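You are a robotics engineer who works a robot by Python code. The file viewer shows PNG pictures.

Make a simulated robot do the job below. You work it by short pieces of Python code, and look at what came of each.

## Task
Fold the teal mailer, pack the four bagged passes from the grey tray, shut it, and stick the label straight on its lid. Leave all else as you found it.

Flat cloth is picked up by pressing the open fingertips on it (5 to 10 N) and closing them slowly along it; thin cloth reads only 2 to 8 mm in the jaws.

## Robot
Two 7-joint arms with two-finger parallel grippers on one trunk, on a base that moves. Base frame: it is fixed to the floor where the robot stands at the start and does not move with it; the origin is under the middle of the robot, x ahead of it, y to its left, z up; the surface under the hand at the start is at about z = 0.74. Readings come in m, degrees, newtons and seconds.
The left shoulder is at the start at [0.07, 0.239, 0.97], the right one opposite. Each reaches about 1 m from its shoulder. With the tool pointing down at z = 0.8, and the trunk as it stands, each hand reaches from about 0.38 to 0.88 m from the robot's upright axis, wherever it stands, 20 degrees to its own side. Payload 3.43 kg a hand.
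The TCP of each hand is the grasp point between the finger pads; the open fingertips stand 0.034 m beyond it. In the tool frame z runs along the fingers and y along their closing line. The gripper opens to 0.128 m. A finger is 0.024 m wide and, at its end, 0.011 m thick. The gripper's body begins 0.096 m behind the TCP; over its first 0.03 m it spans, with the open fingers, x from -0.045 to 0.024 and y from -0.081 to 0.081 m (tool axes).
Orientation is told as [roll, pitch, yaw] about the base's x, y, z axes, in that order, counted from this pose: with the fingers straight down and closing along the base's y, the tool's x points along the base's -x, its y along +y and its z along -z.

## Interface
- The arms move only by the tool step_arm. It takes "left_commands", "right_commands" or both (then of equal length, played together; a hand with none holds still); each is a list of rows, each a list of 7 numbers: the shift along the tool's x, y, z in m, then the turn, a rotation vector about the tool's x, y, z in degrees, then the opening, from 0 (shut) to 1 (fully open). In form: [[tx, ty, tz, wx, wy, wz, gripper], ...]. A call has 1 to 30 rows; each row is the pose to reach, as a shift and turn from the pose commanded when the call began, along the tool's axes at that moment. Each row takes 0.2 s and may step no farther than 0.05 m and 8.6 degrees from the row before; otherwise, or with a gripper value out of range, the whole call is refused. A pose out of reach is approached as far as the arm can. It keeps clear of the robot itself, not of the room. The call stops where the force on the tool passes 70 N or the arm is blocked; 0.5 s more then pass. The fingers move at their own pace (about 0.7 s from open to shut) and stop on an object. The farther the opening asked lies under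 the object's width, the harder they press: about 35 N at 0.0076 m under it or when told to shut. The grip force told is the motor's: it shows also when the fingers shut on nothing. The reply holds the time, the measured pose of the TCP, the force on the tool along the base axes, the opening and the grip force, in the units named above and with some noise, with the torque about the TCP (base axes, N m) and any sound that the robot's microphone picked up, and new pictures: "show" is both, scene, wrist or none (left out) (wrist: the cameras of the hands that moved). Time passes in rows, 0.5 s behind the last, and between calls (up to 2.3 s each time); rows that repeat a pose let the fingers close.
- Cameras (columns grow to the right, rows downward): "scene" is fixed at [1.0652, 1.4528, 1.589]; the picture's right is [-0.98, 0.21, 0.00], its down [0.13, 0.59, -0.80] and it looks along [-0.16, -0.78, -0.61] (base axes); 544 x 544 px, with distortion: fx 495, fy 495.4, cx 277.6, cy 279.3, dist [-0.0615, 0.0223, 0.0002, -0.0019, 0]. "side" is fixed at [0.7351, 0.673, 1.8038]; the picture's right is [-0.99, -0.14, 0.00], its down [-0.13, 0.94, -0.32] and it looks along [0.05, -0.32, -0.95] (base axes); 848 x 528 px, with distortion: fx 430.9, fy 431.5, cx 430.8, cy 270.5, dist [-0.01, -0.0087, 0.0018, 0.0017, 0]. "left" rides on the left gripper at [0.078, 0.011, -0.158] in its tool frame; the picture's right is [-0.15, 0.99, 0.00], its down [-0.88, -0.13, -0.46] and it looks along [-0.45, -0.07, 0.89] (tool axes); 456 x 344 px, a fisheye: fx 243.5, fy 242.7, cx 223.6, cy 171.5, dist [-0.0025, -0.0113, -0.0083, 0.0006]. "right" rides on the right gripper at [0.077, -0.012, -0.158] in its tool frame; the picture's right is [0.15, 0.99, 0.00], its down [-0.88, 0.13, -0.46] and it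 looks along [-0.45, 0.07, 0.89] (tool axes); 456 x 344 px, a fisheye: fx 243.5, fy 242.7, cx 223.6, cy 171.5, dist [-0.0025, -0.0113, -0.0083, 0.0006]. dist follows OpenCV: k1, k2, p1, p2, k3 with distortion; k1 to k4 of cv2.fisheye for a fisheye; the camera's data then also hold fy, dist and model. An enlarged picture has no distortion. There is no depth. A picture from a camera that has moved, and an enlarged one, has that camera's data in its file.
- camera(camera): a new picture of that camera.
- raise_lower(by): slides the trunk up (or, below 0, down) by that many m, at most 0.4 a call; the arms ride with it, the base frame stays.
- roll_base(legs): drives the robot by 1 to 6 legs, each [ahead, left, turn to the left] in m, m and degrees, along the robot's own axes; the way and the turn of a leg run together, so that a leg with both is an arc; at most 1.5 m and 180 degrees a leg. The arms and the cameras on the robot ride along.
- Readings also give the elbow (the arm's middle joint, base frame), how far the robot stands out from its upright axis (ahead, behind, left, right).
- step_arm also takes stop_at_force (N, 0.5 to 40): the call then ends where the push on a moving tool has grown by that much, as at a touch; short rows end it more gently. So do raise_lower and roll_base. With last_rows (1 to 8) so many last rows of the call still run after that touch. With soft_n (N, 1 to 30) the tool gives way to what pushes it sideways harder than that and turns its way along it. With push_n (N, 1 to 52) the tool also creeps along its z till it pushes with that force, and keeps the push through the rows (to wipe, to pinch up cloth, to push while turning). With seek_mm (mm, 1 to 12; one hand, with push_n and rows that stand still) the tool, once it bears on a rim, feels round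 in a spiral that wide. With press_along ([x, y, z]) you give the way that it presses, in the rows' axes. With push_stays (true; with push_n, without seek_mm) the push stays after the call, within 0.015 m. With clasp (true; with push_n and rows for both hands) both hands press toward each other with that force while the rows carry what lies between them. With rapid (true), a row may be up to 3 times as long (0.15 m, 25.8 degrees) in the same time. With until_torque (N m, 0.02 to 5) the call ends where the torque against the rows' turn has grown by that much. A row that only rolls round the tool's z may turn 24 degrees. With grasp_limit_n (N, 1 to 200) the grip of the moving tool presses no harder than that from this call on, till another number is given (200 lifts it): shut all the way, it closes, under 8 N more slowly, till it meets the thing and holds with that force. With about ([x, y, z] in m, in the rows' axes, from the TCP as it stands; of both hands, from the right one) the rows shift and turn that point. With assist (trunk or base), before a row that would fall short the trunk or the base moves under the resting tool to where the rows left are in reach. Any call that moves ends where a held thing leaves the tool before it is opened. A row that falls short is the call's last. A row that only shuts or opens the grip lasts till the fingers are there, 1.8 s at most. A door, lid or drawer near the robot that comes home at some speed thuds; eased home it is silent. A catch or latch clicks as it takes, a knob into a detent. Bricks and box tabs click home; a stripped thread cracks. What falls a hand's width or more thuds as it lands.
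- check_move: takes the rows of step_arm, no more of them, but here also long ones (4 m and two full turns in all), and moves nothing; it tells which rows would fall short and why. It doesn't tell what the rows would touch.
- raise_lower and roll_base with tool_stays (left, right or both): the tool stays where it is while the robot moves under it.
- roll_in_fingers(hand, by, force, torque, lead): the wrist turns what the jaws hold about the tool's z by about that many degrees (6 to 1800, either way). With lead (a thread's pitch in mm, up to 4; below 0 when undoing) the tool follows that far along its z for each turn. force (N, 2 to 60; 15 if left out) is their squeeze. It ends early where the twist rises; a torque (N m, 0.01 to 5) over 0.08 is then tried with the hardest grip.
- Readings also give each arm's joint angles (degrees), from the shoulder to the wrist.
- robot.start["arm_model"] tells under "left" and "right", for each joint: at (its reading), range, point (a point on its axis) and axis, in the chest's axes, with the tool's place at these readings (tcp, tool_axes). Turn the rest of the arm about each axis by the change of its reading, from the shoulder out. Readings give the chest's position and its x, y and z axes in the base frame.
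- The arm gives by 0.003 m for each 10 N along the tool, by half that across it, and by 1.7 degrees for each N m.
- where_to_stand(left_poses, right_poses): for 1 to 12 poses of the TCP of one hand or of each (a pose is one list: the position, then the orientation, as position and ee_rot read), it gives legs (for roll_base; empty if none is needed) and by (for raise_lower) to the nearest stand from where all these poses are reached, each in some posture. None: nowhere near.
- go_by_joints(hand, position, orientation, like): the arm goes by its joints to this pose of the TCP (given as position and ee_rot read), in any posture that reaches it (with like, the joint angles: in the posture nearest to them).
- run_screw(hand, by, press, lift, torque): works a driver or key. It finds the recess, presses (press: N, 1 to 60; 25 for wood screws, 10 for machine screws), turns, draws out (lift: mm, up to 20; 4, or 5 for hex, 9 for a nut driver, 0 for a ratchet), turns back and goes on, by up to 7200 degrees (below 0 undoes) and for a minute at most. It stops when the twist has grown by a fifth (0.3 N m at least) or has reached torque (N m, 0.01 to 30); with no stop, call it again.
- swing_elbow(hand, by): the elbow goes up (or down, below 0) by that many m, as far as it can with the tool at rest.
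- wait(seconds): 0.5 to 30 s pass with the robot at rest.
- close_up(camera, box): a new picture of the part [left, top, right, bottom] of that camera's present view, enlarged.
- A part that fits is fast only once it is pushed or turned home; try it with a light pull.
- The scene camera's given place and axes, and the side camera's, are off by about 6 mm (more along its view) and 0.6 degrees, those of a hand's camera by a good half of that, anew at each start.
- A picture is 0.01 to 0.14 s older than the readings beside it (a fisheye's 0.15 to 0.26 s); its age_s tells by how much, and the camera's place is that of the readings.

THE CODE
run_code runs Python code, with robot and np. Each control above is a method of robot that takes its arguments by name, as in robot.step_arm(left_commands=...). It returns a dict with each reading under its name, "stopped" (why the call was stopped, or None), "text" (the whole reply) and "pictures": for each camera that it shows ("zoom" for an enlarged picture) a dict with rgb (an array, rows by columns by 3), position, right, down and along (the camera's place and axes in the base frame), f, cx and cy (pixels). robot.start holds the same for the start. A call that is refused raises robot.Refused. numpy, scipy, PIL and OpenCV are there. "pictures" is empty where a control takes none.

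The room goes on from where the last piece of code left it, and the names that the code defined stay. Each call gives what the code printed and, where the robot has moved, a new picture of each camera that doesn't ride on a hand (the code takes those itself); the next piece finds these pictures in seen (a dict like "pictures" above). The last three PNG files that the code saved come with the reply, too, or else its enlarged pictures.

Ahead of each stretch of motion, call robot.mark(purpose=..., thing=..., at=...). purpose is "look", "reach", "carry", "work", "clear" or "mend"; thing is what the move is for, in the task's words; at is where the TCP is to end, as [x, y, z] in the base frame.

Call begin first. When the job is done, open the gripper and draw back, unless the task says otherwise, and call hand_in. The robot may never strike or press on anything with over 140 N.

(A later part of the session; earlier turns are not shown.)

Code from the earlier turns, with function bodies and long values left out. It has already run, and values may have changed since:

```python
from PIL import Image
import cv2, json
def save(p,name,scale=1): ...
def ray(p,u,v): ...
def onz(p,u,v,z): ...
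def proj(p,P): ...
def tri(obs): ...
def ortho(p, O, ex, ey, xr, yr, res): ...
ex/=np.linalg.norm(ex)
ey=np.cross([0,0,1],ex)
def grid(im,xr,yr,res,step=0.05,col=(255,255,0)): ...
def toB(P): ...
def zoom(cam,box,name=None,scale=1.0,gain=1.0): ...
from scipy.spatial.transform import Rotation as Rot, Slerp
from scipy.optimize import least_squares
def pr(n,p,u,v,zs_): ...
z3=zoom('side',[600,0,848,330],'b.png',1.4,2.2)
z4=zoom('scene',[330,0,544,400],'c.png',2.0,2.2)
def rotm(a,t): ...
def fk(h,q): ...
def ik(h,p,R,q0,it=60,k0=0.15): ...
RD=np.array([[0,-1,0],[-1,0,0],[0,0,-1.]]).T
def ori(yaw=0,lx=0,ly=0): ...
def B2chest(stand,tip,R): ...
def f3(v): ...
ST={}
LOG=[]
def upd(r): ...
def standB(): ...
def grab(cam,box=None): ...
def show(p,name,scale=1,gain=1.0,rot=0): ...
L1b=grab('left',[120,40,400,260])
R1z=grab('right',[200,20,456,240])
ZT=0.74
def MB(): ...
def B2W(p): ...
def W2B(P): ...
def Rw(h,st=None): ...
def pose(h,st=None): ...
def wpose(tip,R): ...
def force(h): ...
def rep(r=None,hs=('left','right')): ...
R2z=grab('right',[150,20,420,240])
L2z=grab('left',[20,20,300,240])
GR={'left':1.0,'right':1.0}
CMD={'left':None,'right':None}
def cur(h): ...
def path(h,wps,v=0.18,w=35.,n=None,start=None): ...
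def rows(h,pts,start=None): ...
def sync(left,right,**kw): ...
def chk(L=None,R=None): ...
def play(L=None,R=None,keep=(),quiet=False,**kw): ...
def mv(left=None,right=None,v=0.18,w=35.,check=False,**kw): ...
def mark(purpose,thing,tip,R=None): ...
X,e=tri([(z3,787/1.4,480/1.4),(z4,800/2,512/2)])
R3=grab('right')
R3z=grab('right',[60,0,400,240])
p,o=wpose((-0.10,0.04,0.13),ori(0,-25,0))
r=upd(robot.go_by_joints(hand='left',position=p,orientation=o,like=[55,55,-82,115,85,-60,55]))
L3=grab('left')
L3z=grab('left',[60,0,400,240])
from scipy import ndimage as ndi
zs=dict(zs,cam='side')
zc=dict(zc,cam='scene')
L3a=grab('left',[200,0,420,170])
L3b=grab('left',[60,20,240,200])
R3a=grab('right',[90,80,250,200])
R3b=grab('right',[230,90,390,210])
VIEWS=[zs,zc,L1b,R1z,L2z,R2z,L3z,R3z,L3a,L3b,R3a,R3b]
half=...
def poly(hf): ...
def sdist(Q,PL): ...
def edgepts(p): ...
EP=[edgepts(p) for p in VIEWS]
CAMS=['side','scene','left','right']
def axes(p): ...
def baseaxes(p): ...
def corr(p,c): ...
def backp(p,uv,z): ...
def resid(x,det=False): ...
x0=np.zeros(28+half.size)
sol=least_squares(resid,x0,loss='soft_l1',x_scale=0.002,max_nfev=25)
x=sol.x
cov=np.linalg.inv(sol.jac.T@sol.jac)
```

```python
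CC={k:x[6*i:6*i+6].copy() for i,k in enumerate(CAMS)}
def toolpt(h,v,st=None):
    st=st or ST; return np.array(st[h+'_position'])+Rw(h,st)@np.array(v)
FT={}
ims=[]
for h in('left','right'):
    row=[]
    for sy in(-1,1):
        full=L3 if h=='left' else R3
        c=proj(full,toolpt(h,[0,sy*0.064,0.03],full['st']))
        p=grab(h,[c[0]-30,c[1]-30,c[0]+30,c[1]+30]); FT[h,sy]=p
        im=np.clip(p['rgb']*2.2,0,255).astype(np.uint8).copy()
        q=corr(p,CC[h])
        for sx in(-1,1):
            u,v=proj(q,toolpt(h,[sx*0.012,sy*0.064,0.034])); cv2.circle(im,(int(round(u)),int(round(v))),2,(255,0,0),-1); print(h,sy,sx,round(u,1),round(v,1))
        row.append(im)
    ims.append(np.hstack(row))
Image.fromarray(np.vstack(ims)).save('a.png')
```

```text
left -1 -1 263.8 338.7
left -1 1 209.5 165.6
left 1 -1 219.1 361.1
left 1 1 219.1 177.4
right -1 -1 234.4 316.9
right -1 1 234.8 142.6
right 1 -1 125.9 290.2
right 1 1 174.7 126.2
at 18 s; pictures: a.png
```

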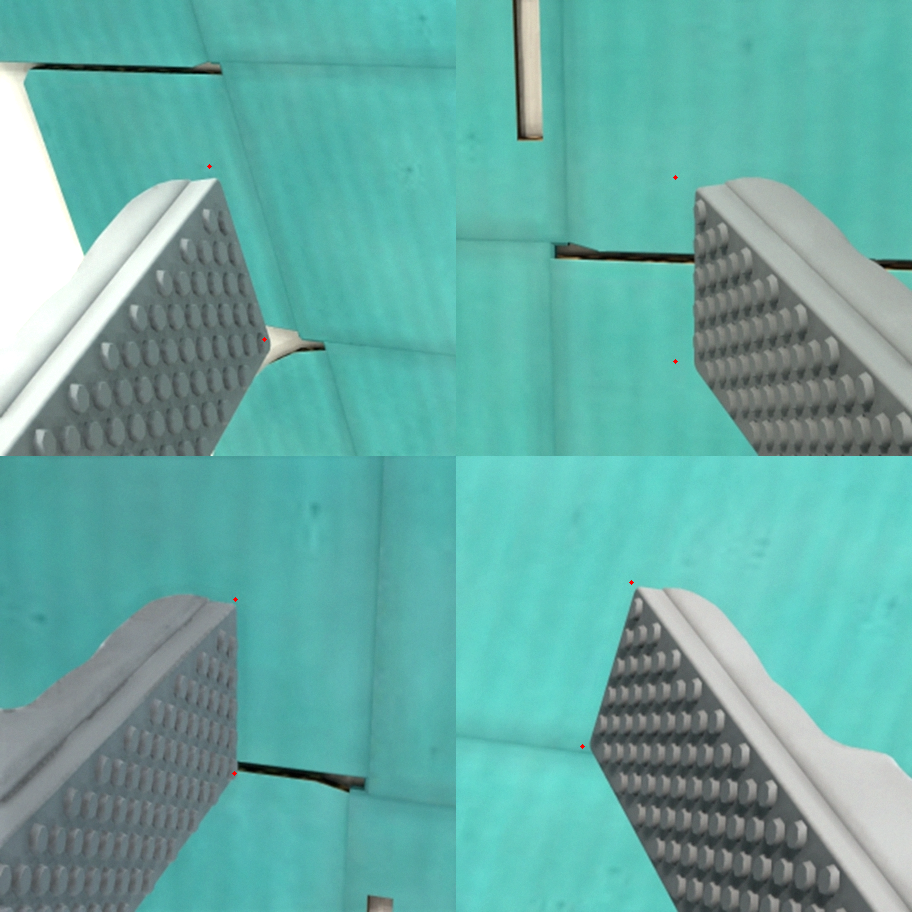

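```python
FOBS=[('left',-1,1,218,178),('left',-1,-1,270,347),('left',1,1,240,187),('left',1,-1,239,365),('right',-1,1,236,148),('right',-1,-1,238,310),('right',1,1,181,131),('right',1,-1,134,290)]
def resid2(x):
    out=[resid(x[:-2])]; cc=x[:24].reshape(4,6)
    for h,sy,sx,u,v in FOBS:
        p=FT[h,sy]; q=corr(p,cc[CAMS.index(h)])
        out.append((proj(q,toolpt(h,[sx*(0.0115+x[-1]),sy*(0.0645+x[-2]),0.034],p['st']))-[u,v])/2.5)
    out.append(x[-2:]/0.0006)
    return np.concatenate(out)
sol=least_squares(resid2,np.r_[x,0,0],loss='soft_l1',x_scale=0.002,max_nfev=25)
x2=sol.x; print(resid(x2[:-2],True)); print('blank',x2[24:27]*1000,np.degrees(x2[27]),x2[-2:],resid2(x2)[-18:].round(1))
for k in range(4): print(CAMS[k],x2[6*k:6*k+3]*1000,np.degrees(x2[6*k+3:6*k+6]))
HF=half+x2[28:-2].reshape(-1,2); print((HF*1000).round(1).tolist())
CC={k:x2[6*i:6*i+6].copy() for i,k in enumerate(CAMS)}
def fix(p): return corr(p,CC[p['cam']])
Cn=B2W([x2[24],x2[25],0]); yw=x2[27]; exn=np.cos(yw)*ex+np.sin(yw)*ey
C0=Cn; ex=exn; ey=np.cross([0,0,1],ex); ZTOP=ZT+x2[26]; print(C0,ex,ZTOP)
xr=(-0.30,0.02);yr=(-0.17,0.15)
O=C0.copy();O[2]=ZTOP
Image.fromarray(np.clip(grid(ortho(fix(L3z),O,ex,ey,xr,yr,0.0003125),xr,yr,0.0003125,0.02)*1.4,0,255).astype(np.uint8)).save('a.png')
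xr=(-0.32,0.32);yr=(-0.22,0.42)
Image.fromarray(np.clip(grid(ortho(fix(zs),O,ex,ey,xr,yr,0.000625),xr,yr,0.000625)*1.4,0,255).astype(np.uint8)).save('b.png')
rep()
```

```text
[('side', 381, 0.1), ('scene', 308, 0.13), ('left', 353, 0.31), ('right', 293, 0.39), ('left', 316, 0.4), ('right', 359, 0.33), ('left', 239, 0.23), ('right', 132, 0.55), ('left', 103, 0.1), ('left', 80, 0.09), ('right', 48, 0.06), ('right', 47, 0.06)]
blank [-1.2184 -5.3802  2.8287] -0.21811568237275558 [0.0001 0.0001] [ 0.1 -0.3  0.2 -1.2 -0.4  0.2 -0.4 -0.2  0.2 -0.1 -0.8  2.2  0.6  0.4  0.4 -0.   0.2  0.1]
side [ 0.0102  0.0305 -4.1434] [ 0.1814  0.1643 -0.0329]
scene [-4.5239 -4.7512 -1.2642] [-0.1465 -0.4276 -0.6531]
left [ 2.7439 -1.0219  7.2198] [ 0.1735  0.0911 -0.2803]
right [ 1.9351  3.7122 -8.8306] [0.1476 0.1987 0.2014]
[[115.0, -152.6], [114.7, -150.8], [162.0, -147.4], [186.5, -134.7], [186.6, -80.0], [197.2, -77.0], [196.9, -72.6], [278.0, -69.0], [278.0, 71.6], [197.4, 74.6], [197.0, 77.1], [186.6, 80.2], [186.5, 137.2], [161.9, 149.6], [114.9, 153.1], [108.0, 158.0], [127.9, 164.1], [147.9, 180.7], [163.7, 202.2], [175.3, 222.0], [175.1, 273.4], [108.8, 297.2], [102.1, 307.0], [101.6, 358.0], [95.8, 371.6], [83.9, 375.9]]
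[0.803  0.5906 0.74  ] [-0.7477 -0.6641  0.    ] 0.7428287173692656
  L tip [-97.9  44.5 129. ] z [ 0.426  0.002 -0.905] y [-0.905 -0.008 -0.426] F [-0.2  0.3 -0.6] M [-0.03 -0.   -0.01] w 0.128 0.1 q [ 61  60 -75 117  90 -70  45] elb [-0.44 -0.21  0.4 ]
  R tip [  54.2 -118.8   70.7] z [-0.002  0.002 -1.   ] y [-1.    -0.003  0.002] F [ 0.3  0.  -0.6] M [0.02 0.02 0.02] w 0.1278 0.0 q [  77   -3 -110  122 -111   81  -44] elb [0.31 0.1  0.41]
at 18 s; pictures: a.png, b.png
```

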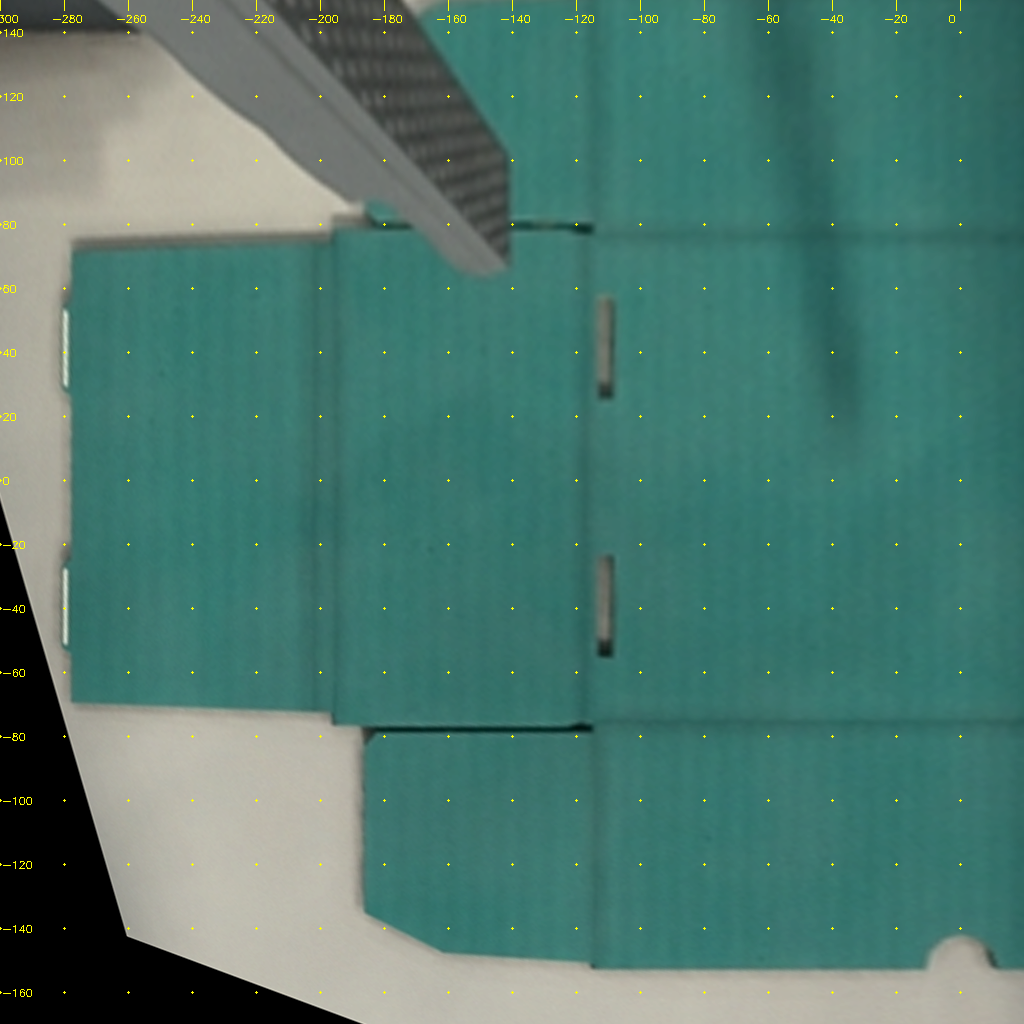

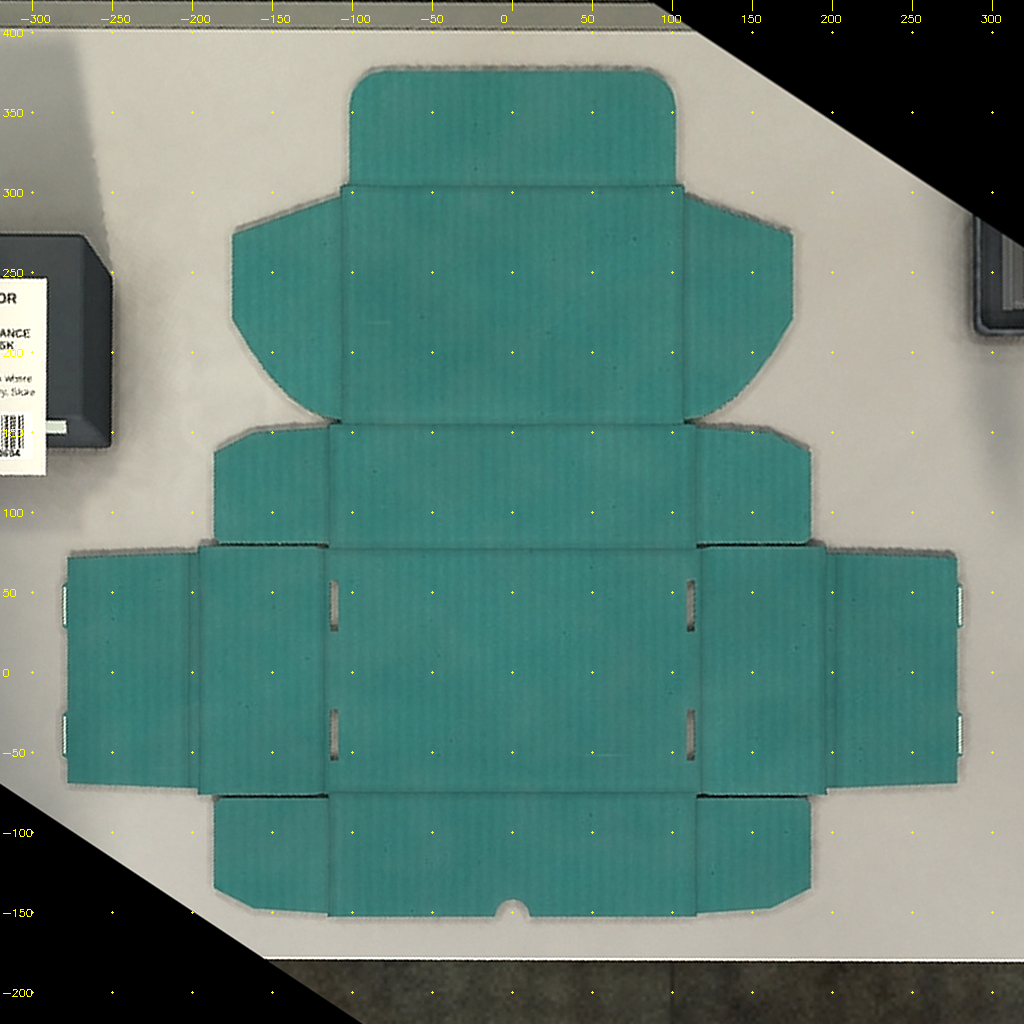

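```python
C0=B2W([0,0.001,0]); HF=HF-[0,0.001]
mark('reach','teal mailer',(-0.035,0.035,0.007),ori(0,-25,0))
r=mv(left=[((-0.045,0.035,0.04),ori(0,-25,0),0.0),((-0.035,0.035,0.014),ori(0,-25,0),0.0,0.08)],
     right=[((0.05,-0.165,0.035),ori(0),0.0),((0.05,-0.170,0.007),ori(0),0.0,0.08)],v=0.15)
def hold(h,N=15,nrows=7,d=(0,0,-1.)):
    p,R=pose(h); CMD[h]=None
    r=upd(robot.step_arm(**{h+'_commands':[[0,0,0,0,0,0,GR[h]]]*nrows},push_n=N,press_along=(R.T@np.array(d)).tolist(),push_stays=True)); LOG.append(r['text']); rep(r); return r
mark('work','teal mailer',(-0.035,0.035,0.007),ori(0,-25,0))
r=hold('left',15)
```

```text
t 19.5 stopped: None
  > left joints allow a turn about the tool's z of: [220.0, -130.0]
  > right joints allow a turn about the tool's z of: [240.0, -150.0]
  L tip [-34.4  34.7  14.9] z [ 0.421 -0.002 -0.907] y [-0.907  0.003 -0.421] F [0.1 0.1 0.3] M [ 0.03 -0.03  0.03] w 0.0003 24.4 q [ 52  50 -80 113  76 -61  49] elb [-0.4  -0.18  0.33]
  R tip [  49.4 -170.5    5.5] z [ 0.005  0.    -1.   ] y [-1.    -0.002 -0.005] F [-0.1  0.1  0.8] M [ 0.01 -0.01  0.  ] w 0.0 25.6 q [  70   -7 -116  119 -119   81  -39] elb [0.28 0.06 0.35]
t 21.1 stopped: None
  > left joints allow a turn about the tool's z of: [220.0, -130.0]
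  L tip [-33.9  34.2   6.8] z [ 0.424 -0.002 -0.906] y [-0.906  0.005 -0.424] F [-1.7 -2.6 15.7] M [-0.13 -0.04 -0.01] w 0.0003 25.1 q [ 52  50 -80 112  76 -60  48] elb [-0.4  -0.18  0.32]
  R tip [  49.6 -170.8    5.6] z [ 0.003  0.    -1.   ] y [-1.    -0.002 -0.003] F [-0.4 -0.4  0.2] M [-0.02  0.01  0.02] w 0.0 25.5 q [  70   -7 -116  119 -119   81  -39] elb [0.28 0.06 0.35]
at 21 s; pictures: scene, side
```

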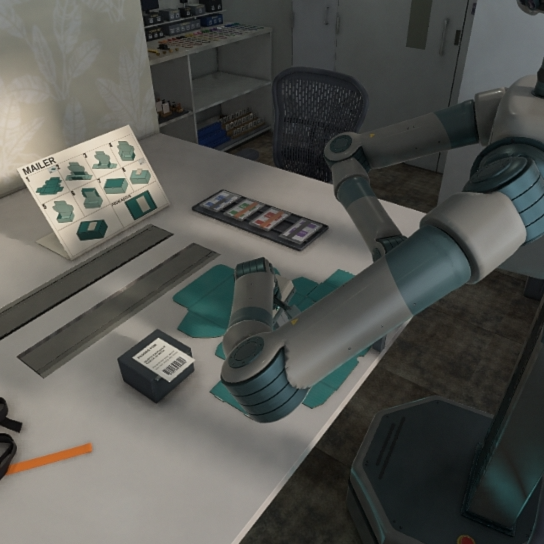

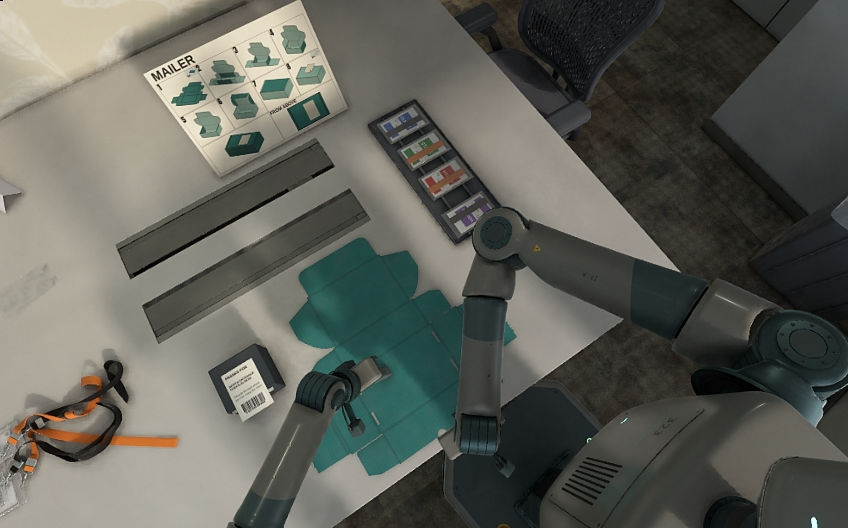

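```python
mark('reach','teal mailer',(0.05,-0.165,0.0))
r=mv(right=[((0.05,-0.170,-0.003),ori(0),0.0)],v=0.008,stop_at_force=2.0)
rep(hs=['left'])
```

```text
t 23.1 stopped: stopped in row 6 (right hand): the force on the tool changed by as much as was asked; the commanded pose now lies on the row's line, as far along as the tool got
  > right joints allow a turn about the tool's z of: [240.0, -150.0]
  > stopped in row 6 (right hand): the force on the tool changed by as much as was asked; the commanded pose now lies on the row's line, as far along as the tool got
  R tip [  48.6 -169.8    1.2] z [-0.002 -0.003 -1.   ] y [-1.     0.004  0.002] F [-0.  -0.4 -0.3] M [ 0.    0.   -0.02] w 0.0 25.4 q [  69   -7 -117  118 -120   80  -39] elb [0.28 0.07 0.34]
  L tip [-33.9  34.2   6.8] z [ 0.424 -0.002 -0.906] y [-0.906  0.005 -0.424] F [-2.  -3.8 15.3] M [-0.1  -0.04  0.  ] w 0.0003 24.8 q [ 52  50 -80 112  76 -60  48] elb [-0.4  -0.18  0.33]
at 23 s; pictures: scene, side
```

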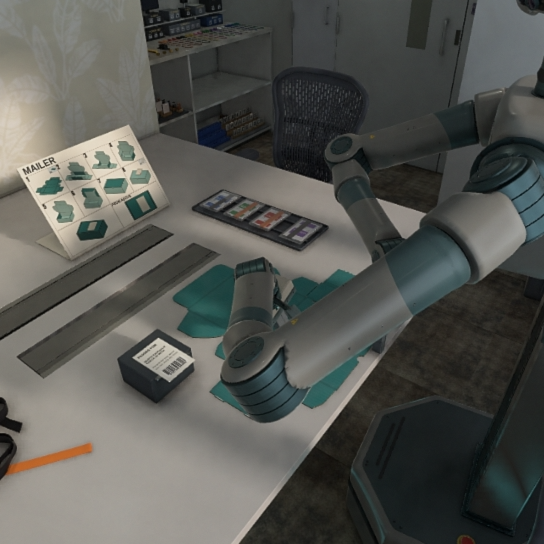

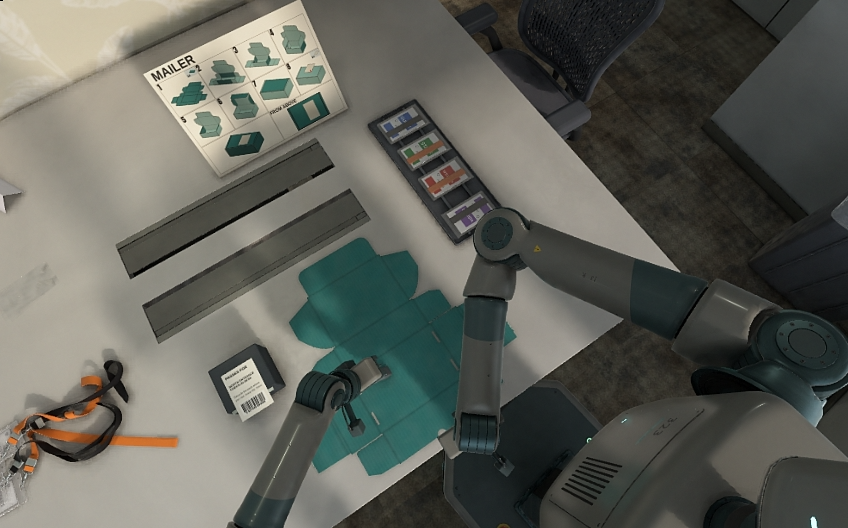

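```python
def look(cam,P,half_px=40,name=None,scale=2,gain=1.5,rot=0):
    full=fix(grab(cam)); c=proj(full,B2W(P)); H,W=full['rgb'].shape[:2]
    b=[max(0,c[0]-half_px),max(0,c[1]-half_px),min(W,c[0]+half_px),min(H,c[1]+half_px)]
    if b[2]-b[0]<10 or b[3]-b[1]<10: print('out of view',cam,c); p=full
    else: p=fix(grab(cam,b))
    if name: show(p,name,scale,gain,rot)
    return p
a=look('left',(0.05,-0.15,0.005),40,'a.png'); b=look('right',(0.05,-0.15,0.0),50,'b.png')
```

```text
at 23 s; pictures: a.png, b.png
```

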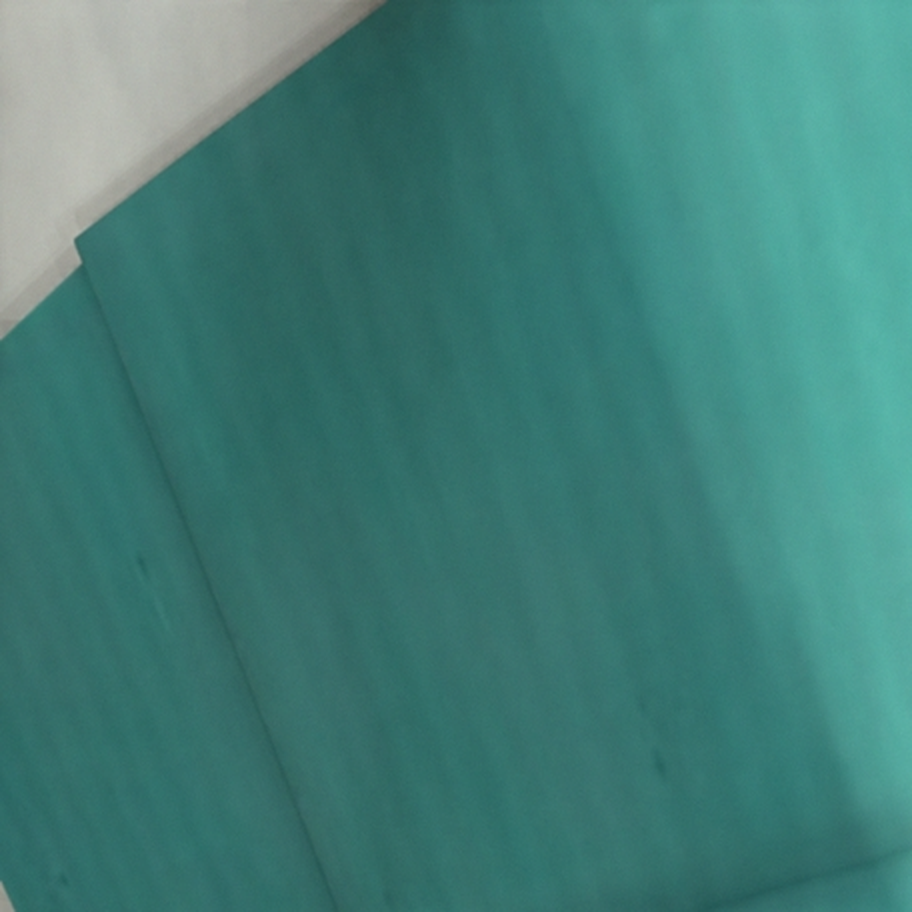

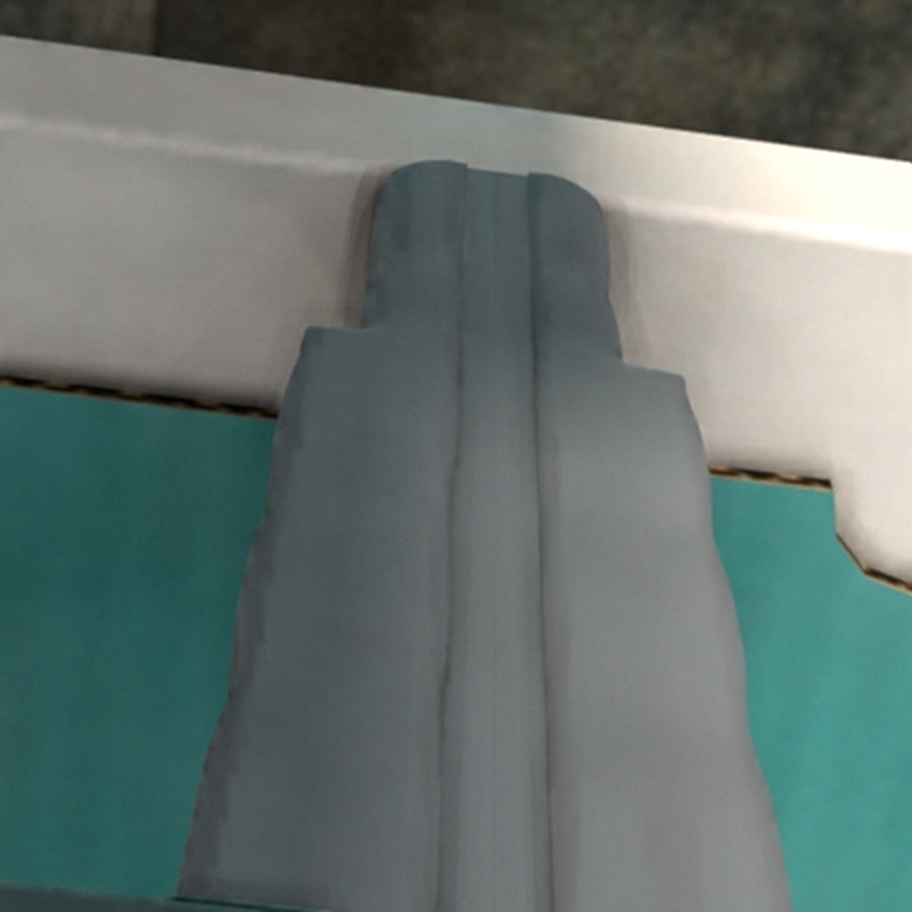

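```python
p,R=pose('right')
r=mv(right=[(p+[0,0.001,-0.0008],R,0.0),(p+[0,0.009,-0.0008],R,0.0)],v=0.007,stop_at_force=4.0)
rep(hs=['left'])
```

```text
t 24.6 stopped: stopped in row 5 (right hand): the force on the tool changed by as much as was asked; the commanded pose now lies on the row's line, as far along as the tool got
  > right joints allow a turn about the tool's z of: [240.0, -150.0]
  > stopped in row 5 (right hand): the force on the tool changed by as much as was asked; the commanded pose now lies on the row's line, as far along as the tool got
  R tip [  48.9 -168.7   -0.2] z [ 0.003 -0.004 -1.   ] y [-1.     0.005 -0.003] F [-0.   1.2  2.6] M [ 0.12  0.01 -0.02] w 0.0 25.0 q [  69   -7 -117  118 -120   80  -39] elb [0.28 0.07 0.34]
  L tip [-33.9  34.2   6.9] z [ 0.424 -0.002 -0.906] y [-0.906  0.005 -0.424] F [-3.1 -3.4 14.5] M [-0.11 -0.01  0.03] w 0.0003 24.9 q [ 52  50 -80 112  76 -60  48] elb [-0.4  -0.18  0.33]
at 25 s; pictures: scene, side
```

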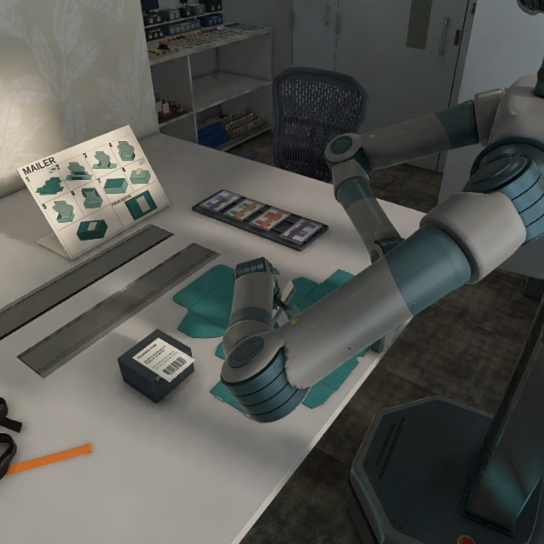

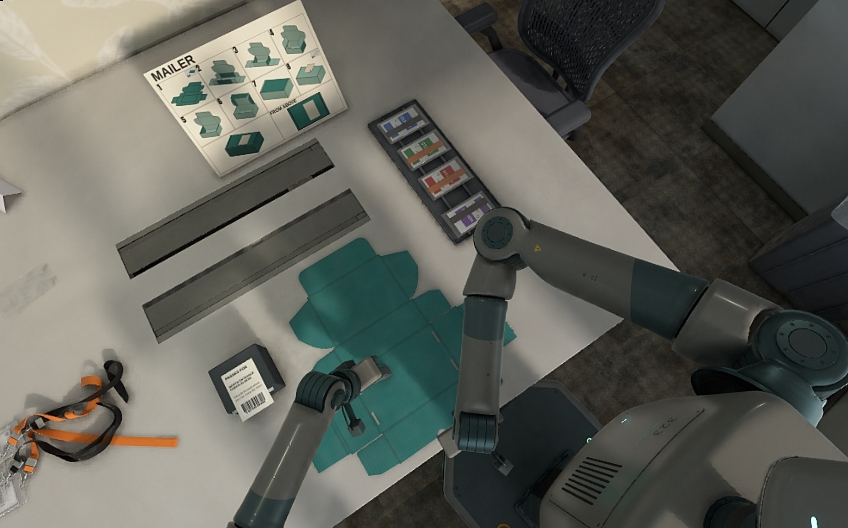

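```python
def est(h):
    p,R=pose(h); F=R.T@force(h)
    if np.linalg.norm(F)<1.5: return p,R
    return p-R@(F*np.array([0.00015,0.00015,0.0003])),R
def cur(h): return CMD[h] if CMD[h] is not None else est(h)
p,R=cur('right'); print(p)
pts=[(np.array([0.049,y,z]),ori(0),0.0) for y,z in [(-0.1685,0.0007),(-0.166,0.0007),(-0.1636,0.0007),(-0.1636,0.0007),(-0.1636,0.0007)]]
r=play(R=pts,keep=['right']); rep(hs=['left'])
```

```text
[ 0.0489 -0.1689 -0.001 ]
t 25.6 stopped: None
  > right joints allow a turn about the tool's z of: [240.0, -150.0]
  R tip [  50.3 -164.4    1.6] z [-0.004  0.003 -1.   ] y [-1.    -0.003  0.003] F [ 0.1 -2.5  0.3] M [-0.09  0.01  0.03] w 0.0 25.1 q [  70   -6 -117  118 -120   80  -40] elb [0.28 0.07 0.34]
  L tip [-33.9  34.4   6.9] z [ 0.424 -0.001 -0.906] y [-0.906  0.006 -0.424] F [-0.4 -2.4 14.3] M [-0.11  0.01 -0.06] w 0.0003 25.0 q [ 52  50 -80 112  76 -60  48] elb [-0.4  -0.18  0.32]
at 26 s; pictures: scene, side
```

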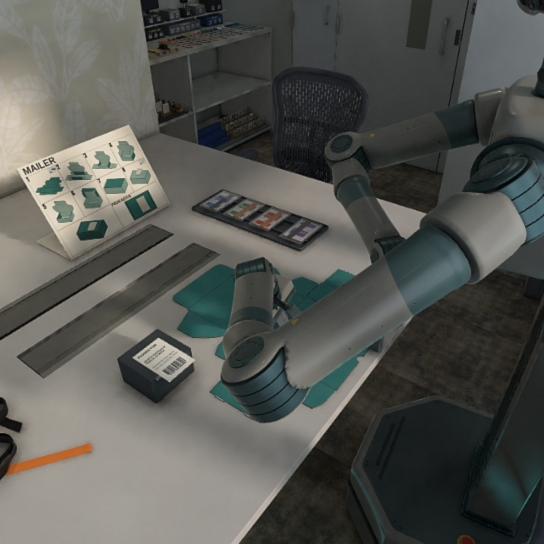

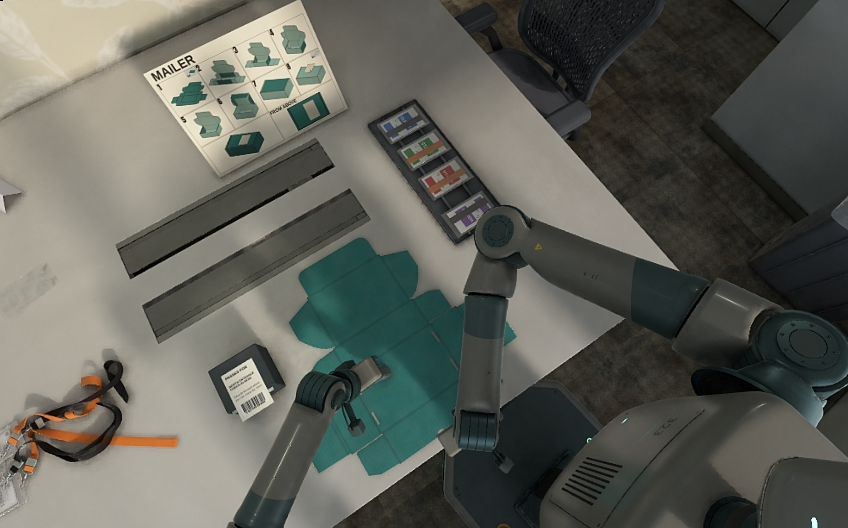

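```python
mark('work','teal mailer',(0.049,-0.063,0.057))
pts=[(np.array([0.049,-0.1632,-0.0005]),ori(0),0.0),(np.array([0.049,-0.1626,-0.0003]),ori(0),0.0)]
for th in [3,8,15,23,32,42,53,65]:
    rr=0.0753-0.002*th/65; t=np.radians(th)
    pts.append((np.array([0.049,-0.076-rr*np.cos(t)-0.0113,0.0+rr*np.sin(t)]),ori(0),0.0))
for y,z in [(-0.093,0.065),(-0.078,0.062),(-0.064,0.059),(-0.052,0.0565)]:
    pts.append((np.array([0.049,y-0.0113,z]),ori(0),0.0))
pts+=[pts[-1]]*2
r=play(R=pts); rep(hs=['left'])
a=look('left',(0.0,-0.06,0.04),110,'a.png')
```

```text
t 28.9 stopped: None
  > right joints allow a turn about the tool's z of: [240.0, -120.0]
  R tip [ 48.7 -62.9  57. ] z [-0.004  0.003 -1.   ] y [-1.    -0.005  0.003] F [ 0.1  0.  -0.6] M [-0.01  0.01 -0.03] w 0.0 26.0 q [  78    1 -110  115 -110   78  -54] elb [0.33 0.1  0.41]
  L tip [-34.4  35.6   4.6] z [ 0.423  0.002 -0.906] y [-0.906  0.005 -0.423] F [-1.6 -1.4 13.6] M [-0.04  0.    0.  ] w 0.0003 25.5 q [ 52  50 -80 112  76 -60  48] elb [-0.4  -0.18  0.33]
at 29 s; pictures: scene, side, a.png
```

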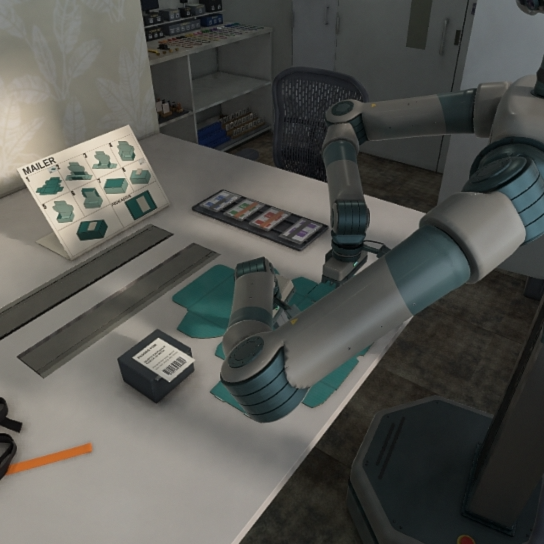

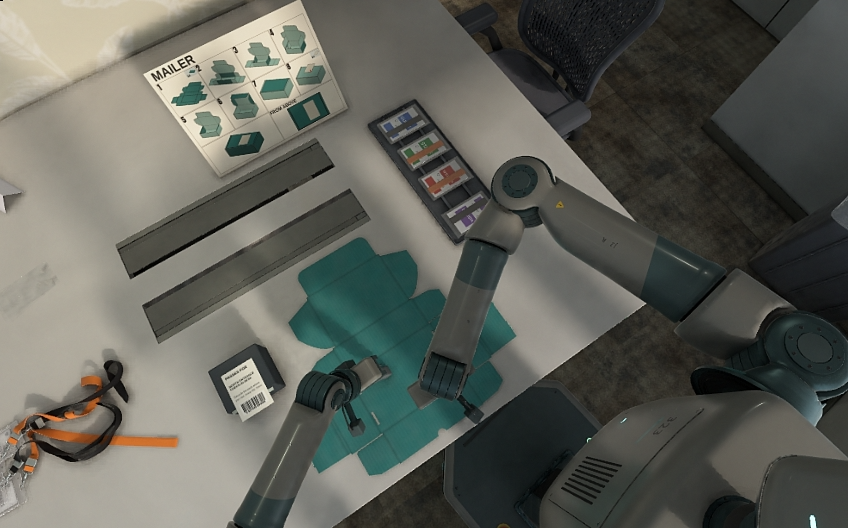

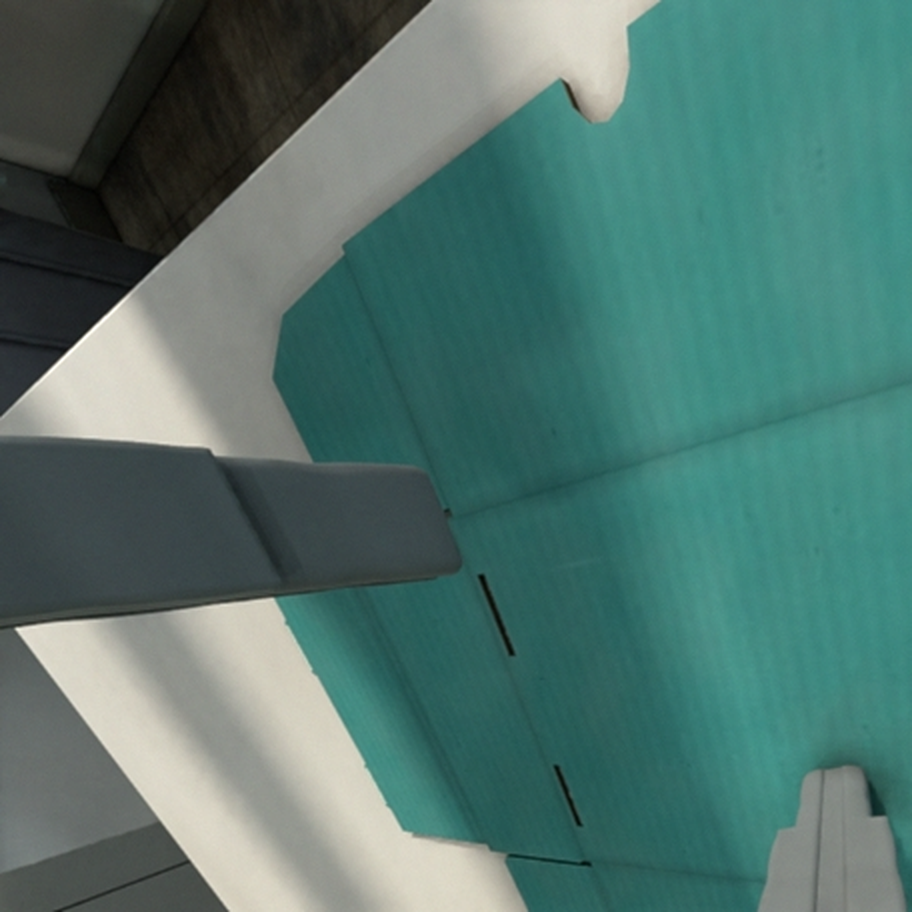

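```python
TH=0.003
def mm(a): return np.array(a,float)/1000
def mir(P): return P*[-1,1]
ear_f=mm([(114,-78),(184,-79),(186.5,-82),(186.5,-135.7),(162,-148.4),(114,-151.8)])
ear_b=ear_f*[1,-1]
wing=mm([(106.5,157),(128,163),(148,179.7),(163.7,201),(175.3,221),(175.2,272.4),(106.5,297)])
PAN={ # name:(parent, hinge point, axis (positive folds up), outline)
'base':(None,None,None,mm([(-117.5,-76),(117.5,-76),(117.5,76),(-117.5,76)])),
'front':('base',(0,-.076),(-1,0),mm([(-114.5,-76),(-114.5,-153.6),(-10,-153.6),(-7,-146),(0,-143.6),(7,-146),(10,-153.6),(114.5,-153.6),(114.5,-76)])),
'back':('base',(0,.076),(1,0),mm([(-114.5,76),(114.5,76),(114.5,154.5),(-114.5,154.5)])),
'lid':('back',(0,.1545),(1,0),mm([(-107,154.5),(107,154.5),(107,304),(-107,304)])),
'tuck':('lid',(0,.3035),(1,0),mm([(-102,303.5),(102,303.5),(101.6,357),(96,370),(84,375),(-84,375),(-96,370),(-101.6,357)]))}
for s,nm in((1,'R'),(-1,'L')):
    f=lambda P:P*[s,1]
    PAN['ef'+nm]=('front',(s*.114,0),(0,-s),f(ear_f)); PAN['eb'+nm]=('back',(s*.114,0),(0,-s),f(ear_b)); PAN['w'+nm]=('lid',(s*.1065,0),(0,-s),f(wing))
    PAN['o'+nm]=('base',(s*.1175,0),(0,-s),f(mm([(117.5,-77.3),(196,-77.3),(196,77.3),(117.5,77.3)])))
    PAN['s'+nm]=('o'+nm,(s*.1955,0),(0,-s),f(mm([(195.5,-73.6),(201.5,-73.6),(201.5,73.6),(195.5,73.6)])))
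    PAN['i'+nm]=('s'+nm,(s*.2015,0),(0,-s),f(mm([(201.5,-73.4),(278,-70.3),(278,-55),(281,-53),(281,-28),(278,-26),(278,26),(281,28),(281,53),(278,55),(278,70.3),(201.5,73.4)])))
BOX={k:0. for k in PAN if k!='base'}; BOX.update(x=0.,y=0.,yaw=0.)
def frames(S):
    F={'base':(rotm([0,0,1],np.radians(S['yaw'])),np.array([S['x'],S['y'],S.get('z',0.)]))}
    for k,(par,hp,ax,_) in PAN.items():
        if par is None: continue
        R,t=F[par]; Ri=rotm([*ax,0],np.radians(S[k])); h=np.array([*hp,TH/2]); F[k]=(R@Ri,R@(h-Ri@h)+t)
    return F
def ppt(k,xy,S=None,z=TH/2):
    R,t=frames(S or BOX)[k]; return R@np.array([xy[0],xy[1],z])+t
def overlay(p,name=None,S=None,scale=2,gain=1.4,only=None,rot=0,z=TH):
    S=S or BOX; F=frames(S)
    im=np.array(Image.fromarray(np.clip(p['rgb'].astype(float)*gain,0,255).astype(np.uint8)).resize((int(p['rgb'].shape[1]*scale),int(p['rgb'].shape[0]*scale)),Image.LANCZOS))
    for k,(par,hp,ax,ol) in PAN.items():
        if only and k not in only: continue
        R,t=F[k]; P=np.c_[ol,np.full(len(ol),z)]@R.T+t; P=np.vstack([P,P[:1]])
        for a,b in zip(P[:-1],P[1:]):
            n=max(2,int(np.linalg.norm(a-b)/0.004)); Q=B2W(np.linspace(a,b,n))
            ok=(Q-p['position'])@p['along']>0.02; uv=(proj(p,Q)+0.5)*scale-0.5
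            for (u,v),o in zip(uv,ok):
                if o and abs(u)<5000 and abs(v)<5000: cv2.circle(im,(int(round(u)),int(round(v))),1,(255,60,60),-1)
    if name:
        I=Image.fromarray(im)
        if rot: I=I.rotate(rot,expand=True)
        I.save(name)
    return im
a=look('side',(0,-0.02,0.0),110); overlay(a,'a.png',scale=1.5)
b=look('right',(0.03,-0.13,0.0),80); overlay(b,'b.png')
c=look('scene',(-0.1,-0.1,0.0),50); overlay(c,'c.png',scale=1.7)
```

```text
at 29 s; pictures: a.png, b.png, c.png
```

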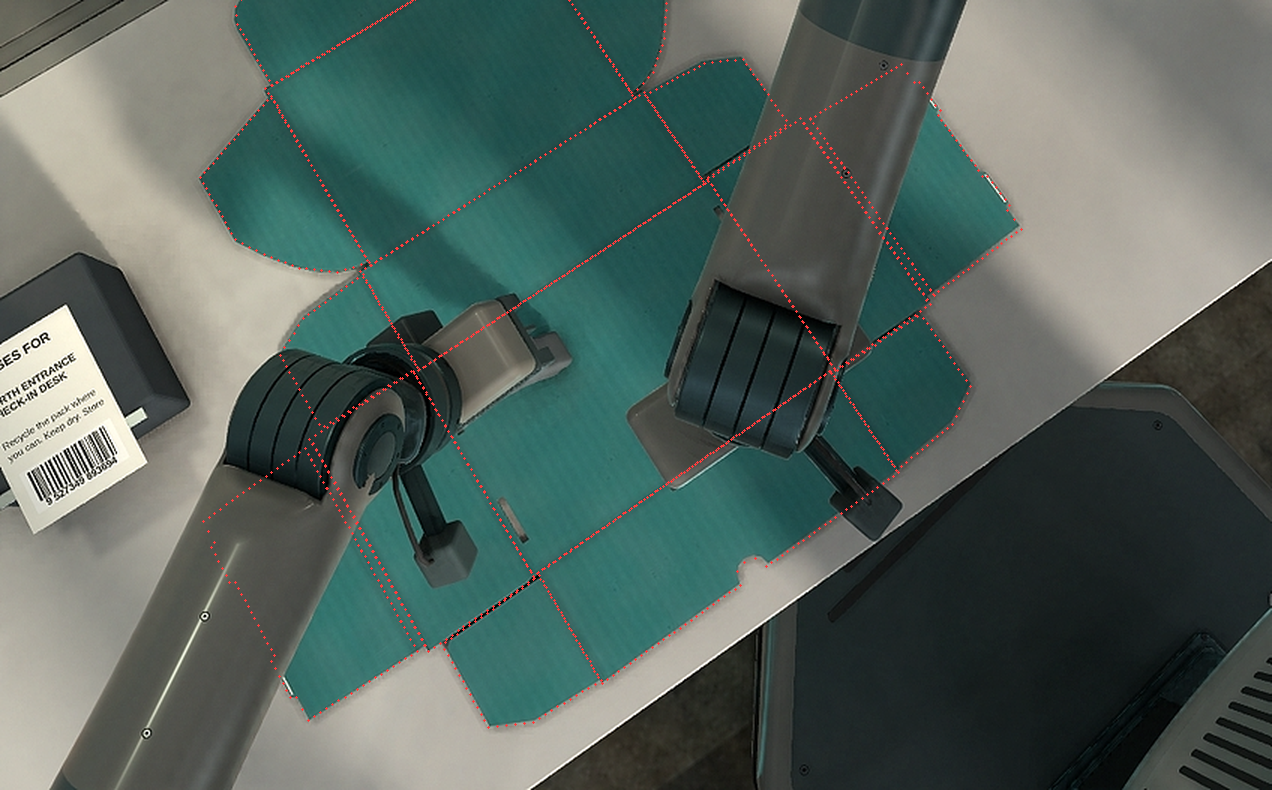

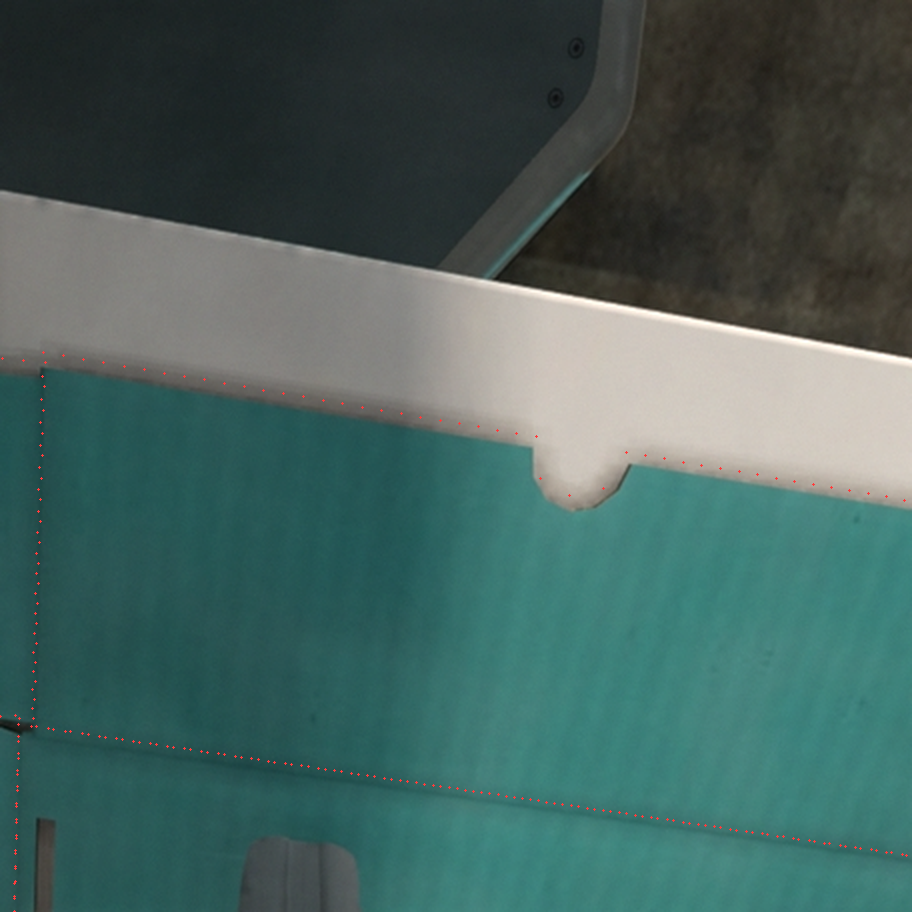

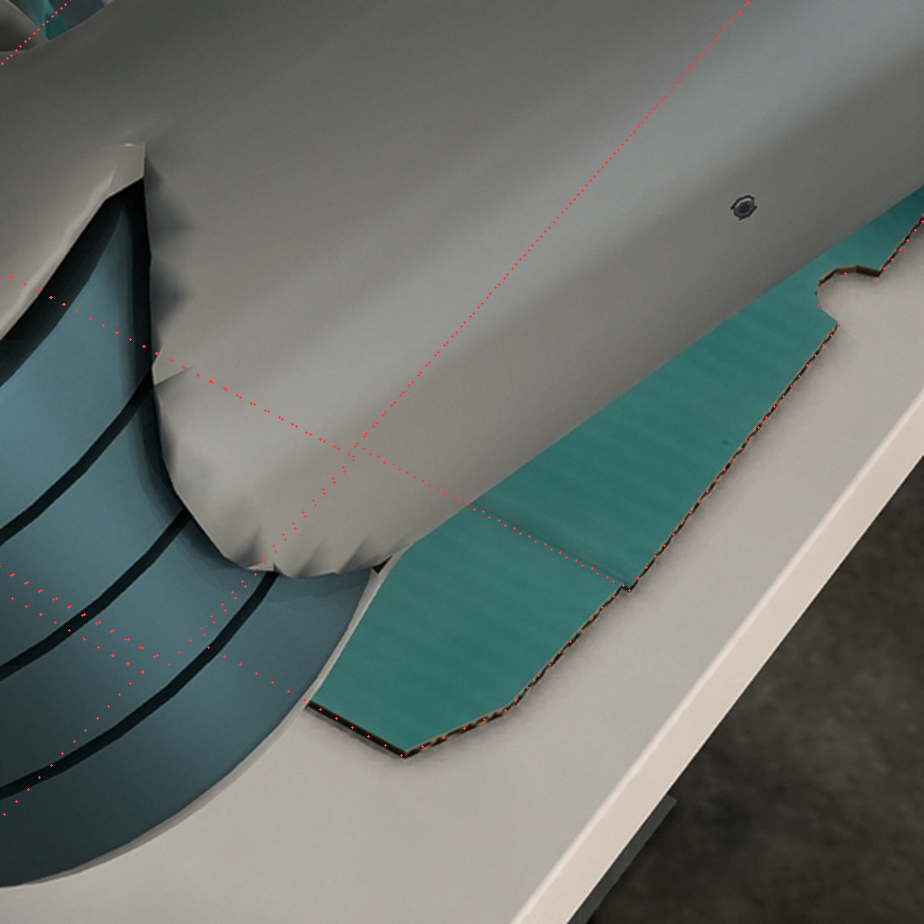

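```python
for i in range(4):
    r=robot.camera(camera='left'); print(list(r.keys()) if i==0 else '',r['pictures']['left']['position'],r['text'][:200])
a=look('left',(-0.03,0.0,0.0),75); overlay(a,'a.png')
b=look('right',(-0.034,0.035,0.0),22,'b.png')
c=look('left',(-0.034,0.035,0.0),25,'c.png')
print(LOG[-1])
```

```text
['stopped', 'text', 'taken', 'pictures'] [0.8705 0.705  0.9156] taken
 [0.8705 0.705  0.9156] taken
 [0.8705 0.705  0.9156] taken
 [0.8705 0.705  0.9156] taken
clock: 28.9
left_position: [0.8637, 0.5956, 0.7754]
left_ee_rot: [-25.0, -0.2, -48.6]
left_wrist_force: [0.3, 2.1, 13.6]
left_mean force: [0.4, 2.54, 14.55]
left_still pressing with: 15
left_moment: [0.03, 0.02, 0.0]
left_grip_width: 0.0003
left_gripper_force: 25.5
left_joint angles: [51.5, 50.0, -80.5, 111.7, 75.9, -60.5, 48.3]
left_elbow: [0.9804, 0.9912, 1.0661]
right_position: [0.7253, 0.6046, 0.831]
right_ee_rot: [0.2, -0.2, -48.1]
right_wrist_force: [-0.1, -0.1, -0.6]
right_mean force: [0.24, -0.18, -0.01]
right_moment: [0.01, 0.0, -0.03]
right_grip_width: 0.0
right_gripper_force: 26.0
right_joint angles: [78.2, 1.0, -109.5, 115.2, -109.9, 77.8, -53.8]
right_elbow: [0.6226, 0.2899, 1.1489]
right joints allow a turn about the tool's z of: [240.0, -120.0]
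trunk travel left (down, up): [-0.728, 0.212]
robot x, y, heading: [0.3889, 0.7738, -40.1]
stands out: [0.57, 0.299, 0.624, 0.306]
chest position: [0.3949, 0.7713, 1.247]
chest axes: [[0.7623, -0.6472, -0.0027], [0.6472, 0.7623, -0.0014], [0.003, -0.0007, 1.0]]
at 29 s; pictures: a.png, b.png, c.png
```

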